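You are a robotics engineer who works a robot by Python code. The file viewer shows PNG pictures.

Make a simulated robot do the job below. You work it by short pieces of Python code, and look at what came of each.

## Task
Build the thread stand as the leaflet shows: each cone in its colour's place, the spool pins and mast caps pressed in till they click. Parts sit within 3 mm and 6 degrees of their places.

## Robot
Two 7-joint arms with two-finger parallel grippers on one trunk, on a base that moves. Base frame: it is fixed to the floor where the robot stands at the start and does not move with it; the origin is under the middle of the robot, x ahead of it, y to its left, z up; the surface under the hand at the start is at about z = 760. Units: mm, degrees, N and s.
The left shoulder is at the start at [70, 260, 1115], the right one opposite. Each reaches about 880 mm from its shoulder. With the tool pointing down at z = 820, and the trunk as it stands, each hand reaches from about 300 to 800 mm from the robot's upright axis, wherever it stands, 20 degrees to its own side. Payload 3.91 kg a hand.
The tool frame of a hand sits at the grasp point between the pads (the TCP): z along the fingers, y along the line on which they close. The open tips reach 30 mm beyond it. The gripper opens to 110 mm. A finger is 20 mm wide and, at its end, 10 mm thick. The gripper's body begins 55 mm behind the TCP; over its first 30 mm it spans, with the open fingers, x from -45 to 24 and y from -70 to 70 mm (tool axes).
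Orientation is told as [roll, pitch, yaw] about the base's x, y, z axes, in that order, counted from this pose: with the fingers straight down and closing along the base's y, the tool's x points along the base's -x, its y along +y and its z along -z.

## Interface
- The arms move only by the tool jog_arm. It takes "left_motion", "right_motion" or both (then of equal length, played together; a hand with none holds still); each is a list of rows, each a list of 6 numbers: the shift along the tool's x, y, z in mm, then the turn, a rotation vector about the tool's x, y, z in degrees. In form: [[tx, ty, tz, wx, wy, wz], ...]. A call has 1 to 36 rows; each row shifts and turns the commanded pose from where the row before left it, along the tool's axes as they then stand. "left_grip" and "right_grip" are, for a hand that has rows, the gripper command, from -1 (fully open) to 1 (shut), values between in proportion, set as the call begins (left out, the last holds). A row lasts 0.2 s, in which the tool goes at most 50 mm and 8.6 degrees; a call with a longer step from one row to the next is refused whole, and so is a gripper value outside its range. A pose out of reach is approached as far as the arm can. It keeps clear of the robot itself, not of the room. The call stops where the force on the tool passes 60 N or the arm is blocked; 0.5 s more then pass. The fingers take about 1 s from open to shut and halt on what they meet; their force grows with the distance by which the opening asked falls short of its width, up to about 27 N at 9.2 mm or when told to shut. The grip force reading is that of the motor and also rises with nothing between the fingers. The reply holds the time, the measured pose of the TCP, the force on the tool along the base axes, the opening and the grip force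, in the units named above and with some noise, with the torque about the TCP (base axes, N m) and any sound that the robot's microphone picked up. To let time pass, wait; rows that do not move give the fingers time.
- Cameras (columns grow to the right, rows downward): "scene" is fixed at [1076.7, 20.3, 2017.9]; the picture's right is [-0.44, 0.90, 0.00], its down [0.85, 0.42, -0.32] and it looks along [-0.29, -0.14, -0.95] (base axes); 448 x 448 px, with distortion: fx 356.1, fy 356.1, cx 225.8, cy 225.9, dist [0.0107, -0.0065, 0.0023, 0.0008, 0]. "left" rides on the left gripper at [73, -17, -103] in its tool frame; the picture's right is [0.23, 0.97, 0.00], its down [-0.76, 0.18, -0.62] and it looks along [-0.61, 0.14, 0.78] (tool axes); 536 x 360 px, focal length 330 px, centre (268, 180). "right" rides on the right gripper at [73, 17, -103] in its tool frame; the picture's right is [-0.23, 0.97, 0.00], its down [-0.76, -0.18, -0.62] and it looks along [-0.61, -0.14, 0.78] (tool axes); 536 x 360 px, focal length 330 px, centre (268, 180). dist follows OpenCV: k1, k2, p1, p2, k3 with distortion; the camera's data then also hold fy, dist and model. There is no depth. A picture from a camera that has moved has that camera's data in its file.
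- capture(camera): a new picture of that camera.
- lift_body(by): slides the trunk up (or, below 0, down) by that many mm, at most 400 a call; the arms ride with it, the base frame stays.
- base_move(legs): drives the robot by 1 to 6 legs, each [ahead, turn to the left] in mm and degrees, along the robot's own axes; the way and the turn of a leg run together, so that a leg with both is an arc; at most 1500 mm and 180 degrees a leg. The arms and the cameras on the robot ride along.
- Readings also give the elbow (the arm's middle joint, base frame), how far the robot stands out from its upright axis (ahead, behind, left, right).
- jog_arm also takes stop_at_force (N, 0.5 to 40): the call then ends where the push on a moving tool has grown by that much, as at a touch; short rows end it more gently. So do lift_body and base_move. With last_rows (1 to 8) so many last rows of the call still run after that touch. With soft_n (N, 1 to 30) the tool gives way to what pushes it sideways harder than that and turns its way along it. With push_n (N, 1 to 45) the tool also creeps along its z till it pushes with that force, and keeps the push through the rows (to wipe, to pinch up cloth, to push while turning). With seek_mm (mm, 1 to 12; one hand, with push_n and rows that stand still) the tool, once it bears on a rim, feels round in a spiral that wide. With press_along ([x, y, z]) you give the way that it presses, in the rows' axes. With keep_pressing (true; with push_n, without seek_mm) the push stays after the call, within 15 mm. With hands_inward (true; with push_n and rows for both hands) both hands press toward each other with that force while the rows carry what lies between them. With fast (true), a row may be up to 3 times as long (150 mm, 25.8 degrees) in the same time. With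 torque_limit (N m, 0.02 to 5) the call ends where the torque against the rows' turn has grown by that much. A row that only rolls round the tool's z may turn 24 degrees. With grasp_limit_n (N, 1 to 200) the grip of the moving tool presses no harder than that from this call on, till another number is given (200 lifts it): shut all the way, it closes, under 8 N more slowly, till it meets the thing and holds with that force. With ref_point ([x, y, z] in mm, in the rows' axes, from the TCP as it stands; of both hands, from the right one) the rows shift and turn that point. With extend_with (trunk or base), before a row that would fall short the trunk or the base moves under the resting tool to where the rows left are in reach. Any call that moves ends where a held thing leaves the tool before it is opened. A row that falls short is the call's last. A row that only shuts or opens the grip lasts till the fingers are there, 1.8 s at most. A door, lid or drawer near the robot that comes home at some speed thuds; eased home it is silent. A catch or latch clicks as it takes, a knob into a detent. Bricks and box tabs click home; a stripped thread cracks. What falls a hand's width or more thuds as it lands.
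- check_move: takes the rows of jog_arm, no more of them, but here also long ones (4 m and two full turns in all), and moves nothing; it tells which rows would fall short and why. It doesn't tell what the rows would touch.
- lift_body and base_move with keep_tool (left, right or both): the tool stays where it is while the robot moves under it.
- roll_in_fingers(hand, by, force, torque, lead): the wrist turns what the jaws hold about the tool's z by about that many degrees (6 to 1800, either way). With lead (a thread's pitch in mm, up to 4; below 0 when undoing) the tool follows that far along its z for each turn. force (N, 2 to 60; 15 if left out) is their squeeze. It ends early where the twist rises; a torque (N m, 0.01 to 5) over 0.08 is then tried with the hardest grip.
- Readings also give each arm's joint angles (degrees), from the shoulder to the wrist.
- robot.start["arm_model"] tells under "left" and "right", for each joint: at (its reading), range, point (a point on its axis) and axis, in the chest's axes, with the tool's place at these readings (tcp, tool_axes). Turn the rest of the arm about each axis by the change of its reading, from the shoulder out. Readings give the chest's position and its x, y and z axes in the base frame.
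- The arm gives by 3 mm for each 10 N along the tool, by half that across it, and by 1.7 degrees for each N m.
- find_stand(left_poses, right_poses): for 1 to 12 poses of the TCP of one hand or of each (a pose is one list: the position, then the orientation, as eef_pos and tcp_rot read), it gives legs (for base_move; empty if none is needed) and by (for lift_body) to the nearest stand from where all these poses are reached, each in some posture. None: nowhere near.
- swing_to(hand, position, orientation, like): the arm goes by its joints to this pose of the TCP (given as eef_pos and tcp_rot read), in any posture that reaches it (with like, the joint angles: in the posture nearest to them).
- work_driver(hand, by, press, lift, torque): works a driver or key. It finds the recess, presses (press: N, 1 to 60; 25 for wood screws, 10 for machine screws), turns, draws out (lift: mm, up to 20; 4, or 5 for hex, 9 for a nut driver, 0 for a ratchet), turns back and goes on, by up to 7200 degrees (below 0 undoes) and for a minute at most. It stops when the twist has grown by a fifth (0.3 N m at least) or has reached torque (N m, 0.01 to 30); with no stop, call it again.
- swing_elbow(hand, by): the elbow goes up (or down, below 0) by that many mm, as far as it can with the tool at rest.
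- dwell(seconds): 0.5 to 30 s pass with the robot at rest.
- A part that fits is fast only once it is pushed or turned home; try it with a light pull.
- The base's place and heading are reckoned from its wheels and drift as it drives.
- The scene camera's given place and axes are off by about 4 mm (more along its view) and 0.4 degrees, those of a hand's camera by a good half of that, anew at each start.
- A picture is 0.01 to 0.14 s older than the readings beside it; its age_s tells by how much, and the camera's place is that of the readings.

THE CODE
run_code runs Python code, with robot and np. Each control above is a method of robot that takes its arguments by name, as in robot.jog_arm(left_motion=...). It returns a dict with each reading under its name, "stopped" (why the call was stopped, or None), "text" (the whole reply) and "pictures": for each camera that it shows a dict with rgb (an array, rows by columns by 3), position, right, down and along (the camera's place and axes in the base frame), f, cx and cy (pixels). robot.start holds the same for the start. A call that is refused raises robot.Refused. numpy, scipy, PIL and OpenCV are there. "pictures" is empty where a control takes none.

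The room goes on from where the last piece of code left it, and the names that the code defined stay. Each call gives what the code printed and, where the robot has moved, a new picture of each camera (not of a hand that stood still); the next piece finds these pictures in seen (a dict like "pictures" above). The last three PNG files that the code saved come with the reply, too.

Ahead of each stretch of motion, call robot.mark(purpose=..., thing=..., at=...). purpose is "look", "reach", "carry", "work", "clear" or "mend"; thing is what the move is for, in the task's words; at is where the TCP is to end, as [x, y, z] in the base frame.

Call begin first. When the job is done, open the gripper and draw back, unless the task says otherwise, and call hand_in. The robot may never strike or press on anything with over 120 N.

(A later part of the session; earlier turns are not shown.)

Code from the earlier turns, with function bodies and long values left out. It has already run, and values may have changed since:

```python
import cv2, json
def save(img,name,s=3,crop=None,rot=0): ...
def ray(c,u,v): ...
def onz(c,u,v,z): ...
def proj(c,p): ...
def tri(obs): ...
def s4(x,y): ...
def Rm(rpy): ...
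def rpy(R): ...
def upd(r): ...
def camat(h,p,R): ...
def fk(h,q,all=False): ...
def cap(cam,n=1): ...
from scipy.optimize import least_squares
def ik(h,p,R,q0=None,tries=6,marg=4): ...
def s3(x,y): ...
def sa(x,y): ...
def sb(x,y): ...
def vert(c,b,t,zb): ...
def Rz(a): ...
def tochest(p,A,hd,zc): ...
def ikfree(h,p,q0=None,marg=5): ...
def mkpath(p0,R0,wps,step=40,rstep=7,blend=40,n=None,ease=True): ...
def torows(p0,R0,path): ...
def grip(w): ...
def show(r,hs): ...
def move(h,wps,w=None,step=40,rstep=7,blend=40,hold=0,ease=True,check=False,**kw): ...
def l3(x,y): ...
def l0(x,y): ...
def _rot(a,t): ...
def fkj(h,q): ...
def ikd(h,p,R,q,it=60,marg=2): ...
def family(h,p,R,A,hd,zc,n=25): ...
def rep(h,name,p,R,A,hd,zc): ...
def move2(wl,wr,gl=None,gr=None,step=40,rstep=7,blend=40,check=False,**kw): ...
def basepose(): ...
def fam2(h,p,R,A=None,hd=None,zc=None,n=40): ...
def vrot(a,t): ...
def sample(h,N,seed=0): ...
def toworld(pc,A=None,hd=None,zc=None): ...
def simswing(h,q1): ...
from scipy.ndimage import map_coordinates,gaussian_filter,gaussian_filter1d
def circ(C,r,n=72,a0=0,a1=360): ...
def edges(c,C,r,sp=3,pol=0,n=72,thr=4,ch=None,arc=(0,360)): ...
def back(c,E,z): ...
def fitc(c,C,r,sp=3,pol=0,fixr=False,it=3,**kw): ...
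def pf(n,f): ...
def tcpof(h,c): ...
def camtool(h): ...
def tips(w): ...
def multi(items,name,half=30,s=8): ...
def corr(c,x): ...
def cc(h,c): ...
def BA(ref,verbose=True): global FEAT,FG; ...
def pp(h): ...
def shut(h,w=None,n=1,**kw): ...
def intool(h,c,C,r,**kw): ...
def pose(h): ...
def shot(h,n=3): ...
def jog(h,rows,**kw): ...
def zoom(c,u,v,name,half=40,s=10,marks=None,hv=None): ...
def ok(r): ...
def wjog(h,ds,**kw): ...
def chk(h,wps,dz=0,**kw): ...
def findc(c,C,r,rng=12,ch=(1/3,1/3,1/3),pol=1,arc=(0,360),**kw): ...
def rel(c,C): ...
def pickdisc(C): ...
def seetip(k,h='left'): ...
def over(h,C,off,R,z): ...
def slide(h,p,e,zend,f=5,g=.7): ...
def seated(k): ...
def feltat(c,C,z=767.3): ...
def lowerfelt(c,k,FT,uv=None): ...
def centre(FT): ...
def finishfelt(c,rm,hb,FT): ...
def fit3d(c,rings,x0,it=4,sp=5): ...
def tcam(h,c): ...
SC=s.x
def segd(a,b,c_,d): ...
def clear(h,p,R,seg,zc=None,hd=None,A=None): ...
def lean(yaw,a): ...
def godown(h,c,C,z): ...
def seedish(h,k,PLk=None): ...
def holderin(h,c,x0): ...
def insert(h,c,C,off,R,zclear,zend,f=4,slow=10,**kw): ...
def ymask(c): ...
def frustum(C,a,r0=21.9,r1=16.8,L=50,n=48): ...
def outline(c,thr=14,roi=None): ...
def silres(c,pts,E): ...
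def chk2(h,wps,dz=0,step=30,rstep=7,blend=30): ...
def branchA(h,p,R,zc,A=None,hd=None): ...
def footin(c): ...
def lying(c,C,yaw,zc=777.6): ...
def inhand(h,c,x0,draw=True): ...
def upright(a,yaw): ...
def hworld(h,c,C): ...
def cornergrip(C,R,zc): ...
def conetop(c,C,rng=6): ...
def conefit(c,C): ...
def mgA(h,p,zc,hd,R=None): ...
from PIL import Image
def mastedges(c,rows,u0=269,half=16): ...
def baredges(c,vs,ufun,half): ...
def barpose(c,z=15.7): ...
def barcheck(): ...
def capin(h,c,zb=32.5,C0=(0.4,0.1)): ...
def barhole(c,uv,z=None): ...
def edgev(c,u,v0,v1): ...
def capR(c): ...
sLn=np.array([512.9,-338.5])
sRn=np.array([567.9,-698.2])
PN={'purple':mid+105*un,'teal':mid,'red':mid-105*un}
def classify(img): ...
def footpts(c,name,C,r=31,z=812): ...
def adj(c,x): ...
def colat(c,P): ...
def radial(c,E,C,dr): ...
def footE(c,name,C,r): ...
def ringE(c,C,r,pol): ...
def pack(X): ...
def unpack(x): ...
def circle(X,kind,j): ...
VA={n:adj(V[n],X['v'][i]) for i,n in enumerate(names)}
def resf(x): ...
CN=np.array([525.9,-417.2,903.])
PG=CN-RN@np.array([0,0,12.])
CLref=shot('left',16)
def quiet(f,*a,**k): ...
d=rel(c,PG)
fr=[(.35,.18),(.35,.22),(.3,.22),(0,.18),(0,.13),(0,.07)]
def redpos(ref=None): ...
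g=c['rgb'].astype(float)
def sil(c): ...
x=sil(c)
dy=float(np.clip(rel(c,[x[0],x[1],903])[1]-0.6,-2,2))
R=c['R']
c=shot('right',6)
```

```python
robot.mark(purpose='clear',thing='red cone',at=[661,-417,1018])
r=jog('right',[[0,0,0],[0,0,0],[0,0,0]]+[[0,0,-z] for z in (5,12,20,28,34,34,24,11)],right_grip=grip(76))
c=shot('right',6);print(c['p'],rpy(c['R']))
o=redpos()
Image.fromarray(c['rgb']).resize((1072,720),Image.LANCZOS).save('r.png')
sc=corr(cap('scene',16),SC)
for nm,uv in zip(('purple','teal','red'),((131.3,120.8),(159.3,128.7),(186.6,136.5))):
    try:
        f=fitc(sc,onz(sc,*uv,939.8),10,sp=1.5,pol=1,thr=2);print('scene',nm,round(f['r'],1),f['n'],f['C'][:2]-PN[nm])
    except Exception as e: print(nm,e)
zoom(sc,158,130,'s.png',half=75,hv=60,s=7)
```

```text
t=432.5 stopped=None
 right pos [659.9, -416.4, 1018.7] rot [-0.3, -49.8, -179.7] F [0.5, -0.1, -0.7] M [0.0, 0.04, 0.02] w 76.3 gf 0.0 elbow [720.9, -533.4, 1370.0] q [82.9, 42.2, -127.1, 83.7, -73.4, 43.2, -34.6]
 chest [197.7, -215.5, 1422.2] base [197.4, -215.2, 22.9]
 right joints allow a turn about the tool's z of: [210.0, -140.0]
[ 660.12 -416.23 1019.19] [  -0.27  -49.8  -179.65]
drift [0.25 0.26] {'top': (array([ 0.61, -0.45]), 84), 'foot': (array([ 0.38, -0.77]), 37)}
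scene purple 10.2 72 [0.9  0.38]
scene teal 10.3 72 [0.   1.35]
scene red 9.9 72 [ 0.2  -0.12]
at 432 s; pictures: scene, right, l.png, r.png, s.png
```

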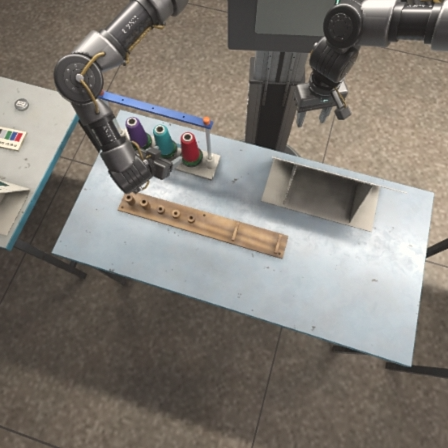

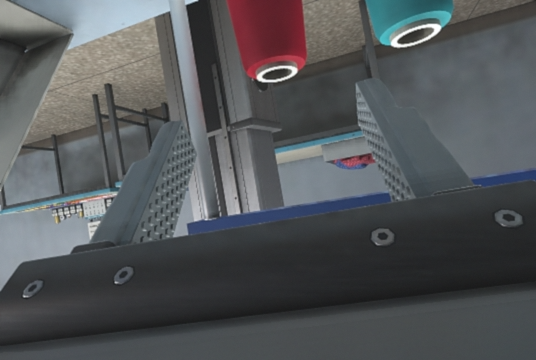

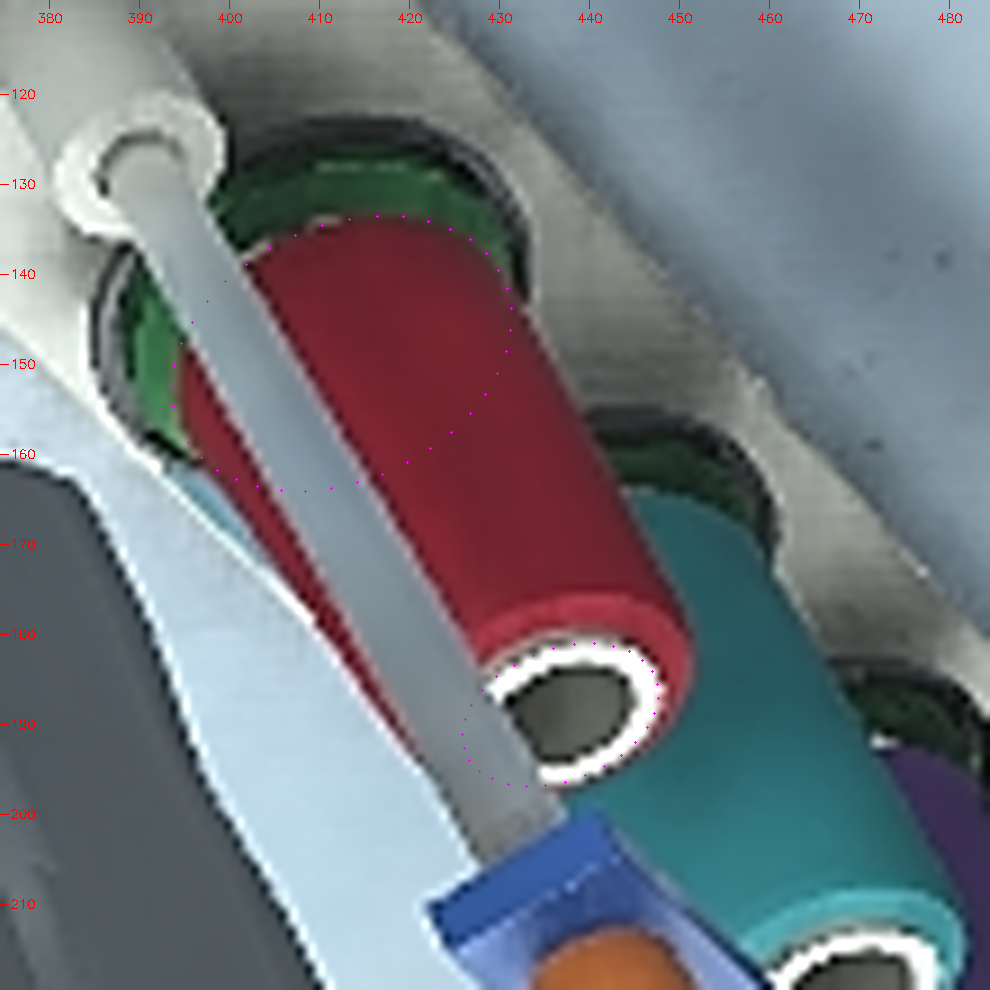

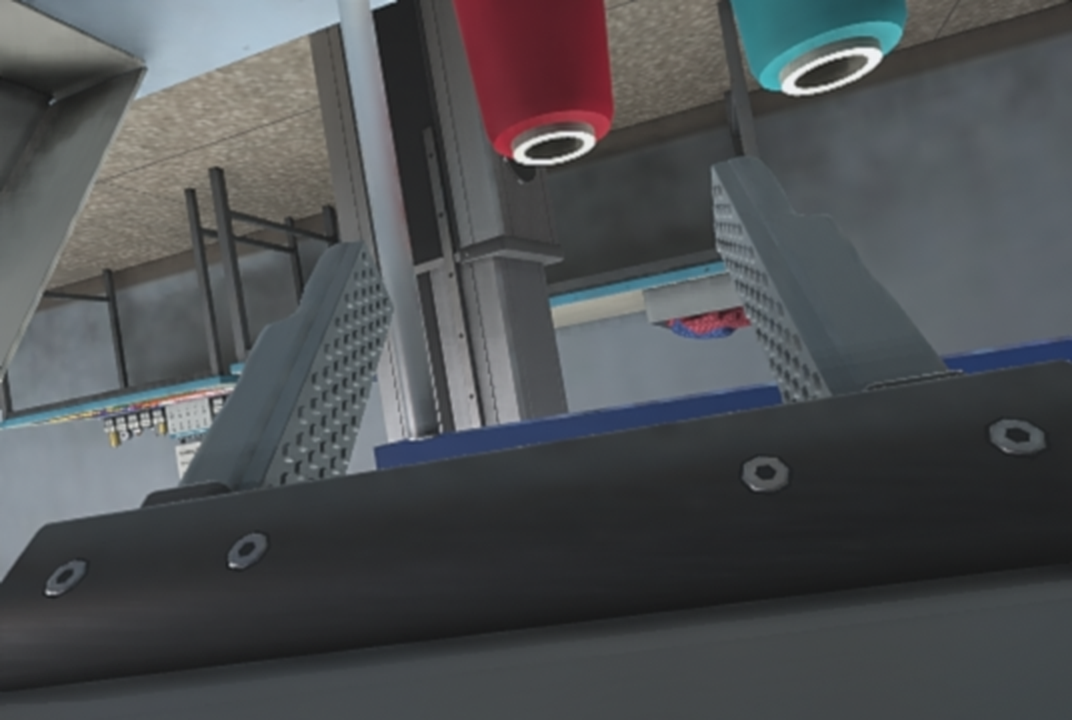

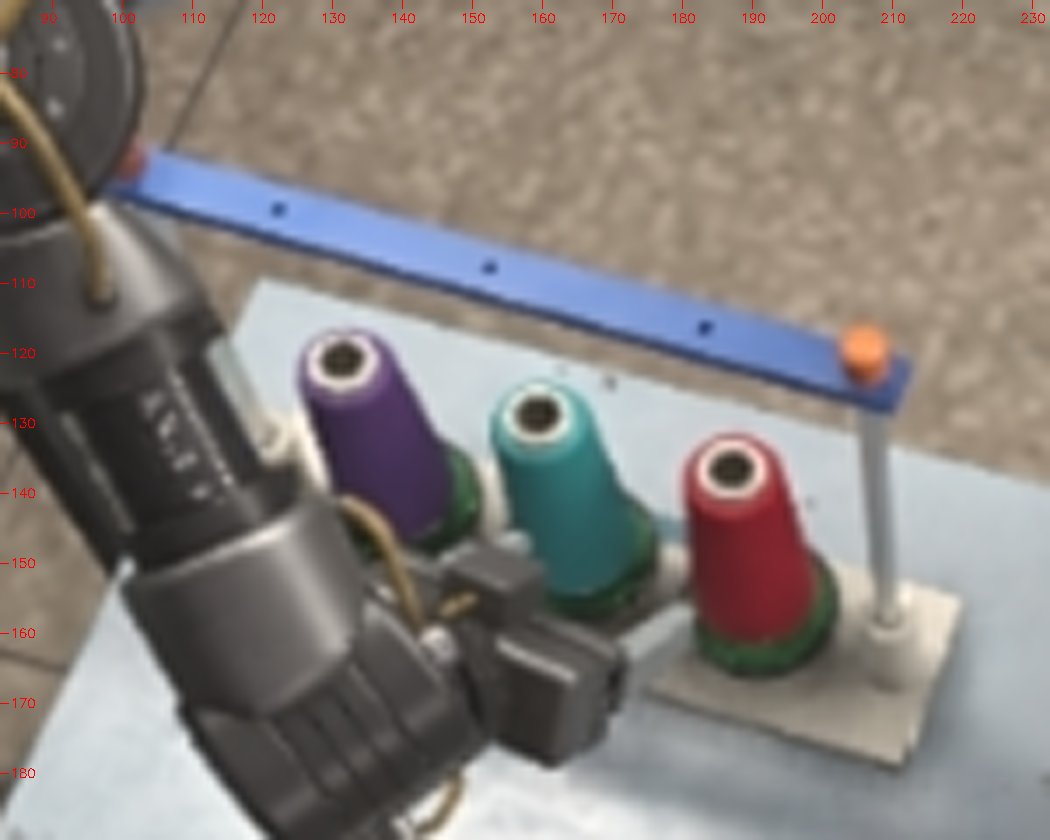

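```python
cl=shot('left',16);d=dict(VA['cl']);d['rgb']=cl['rgb'];d['cx']+=.25;d['cy']+=.26
f=findc(d,np.r_[PN['red'],1055.5],3,rng=5,ch=(0,0,1),pol=1);print('bar hole over red (left cam)',f['C'][:2]-PN['red'])
for nm in ('teal','purple'):
    f=findc(VA['CK4'],np.r_[PN[nm],1055.5],3,rng=5,ch=(0,0,1),pol=1);print('bar hole over',nm,f['C'][:2]-PN[nm])
f=fitc(VA['CK4'],np.r_[sRn-[1.5,0],1073.5],10,sp=3,ch=(1,0,-1),pol=-1,thr=2,arc=(100,260),fixr=True);print('right cap',f['C'][:2]-sRn)
f=fitc(VA['CK2'],np.r_[sLn,1073.5],10,sp=3,ch=(1,0,-1),pol=-1,thr=2,arc=(90,240),fixr=True);print('left cap at release',f['C'][:2]-sLn)
f=fitc(d,np.r_[sLn,1056.5],10,sp=3,ch=(1,0,-1),pol=-1,thr=2,arc=(10,160),fixr=True);print('left cap now',f['C'][:2]-sLn)
zoom(d,448,220,'l.png',half=35,hv=35,s=12,marks=[proj(d,circ(np.r_[sLn,1056.5],10,30)),proj(d,circ(np.r_[sLn,1073.5],10,30)),proj(d,circ(np.r_[PN['red'],1055.5],3,12))])
```

```text
bar hole over red (left cam) [ 0.51 -0.88]
bar hole over teal [-0.49 -0.5 ]
bar hole over purple [-0.69 -0.54]
right cap [-1.55 -0.24]
left cap at release [-0.24 -0.76]
left cap now [-0.17 -1.95]
at 432 s; pictures: l.png
```

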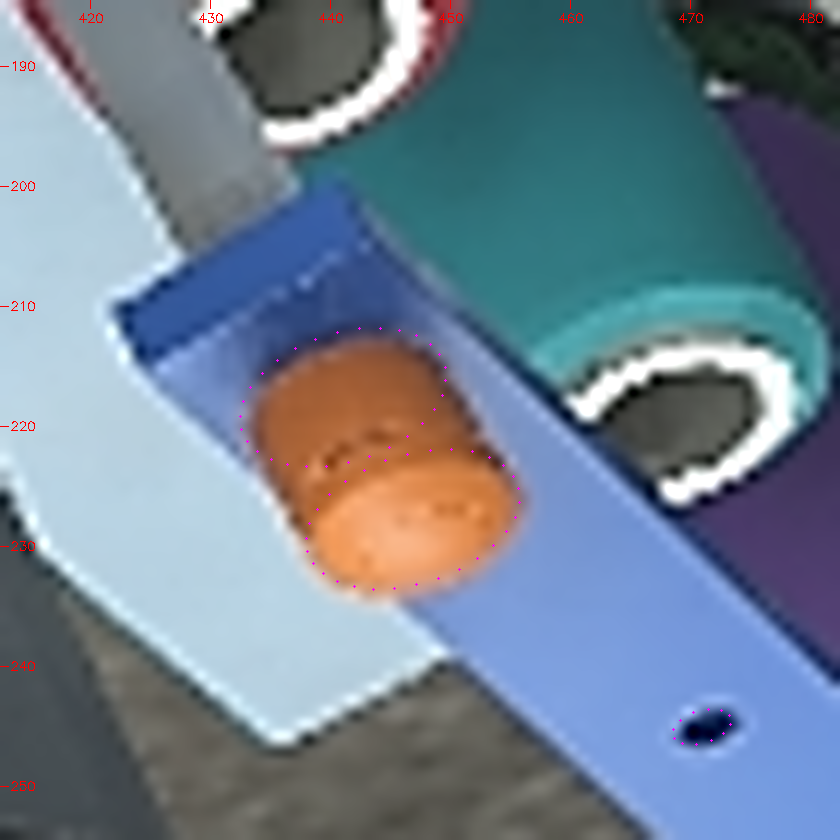

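Request:
hand_in()

```text
Handed in.
```

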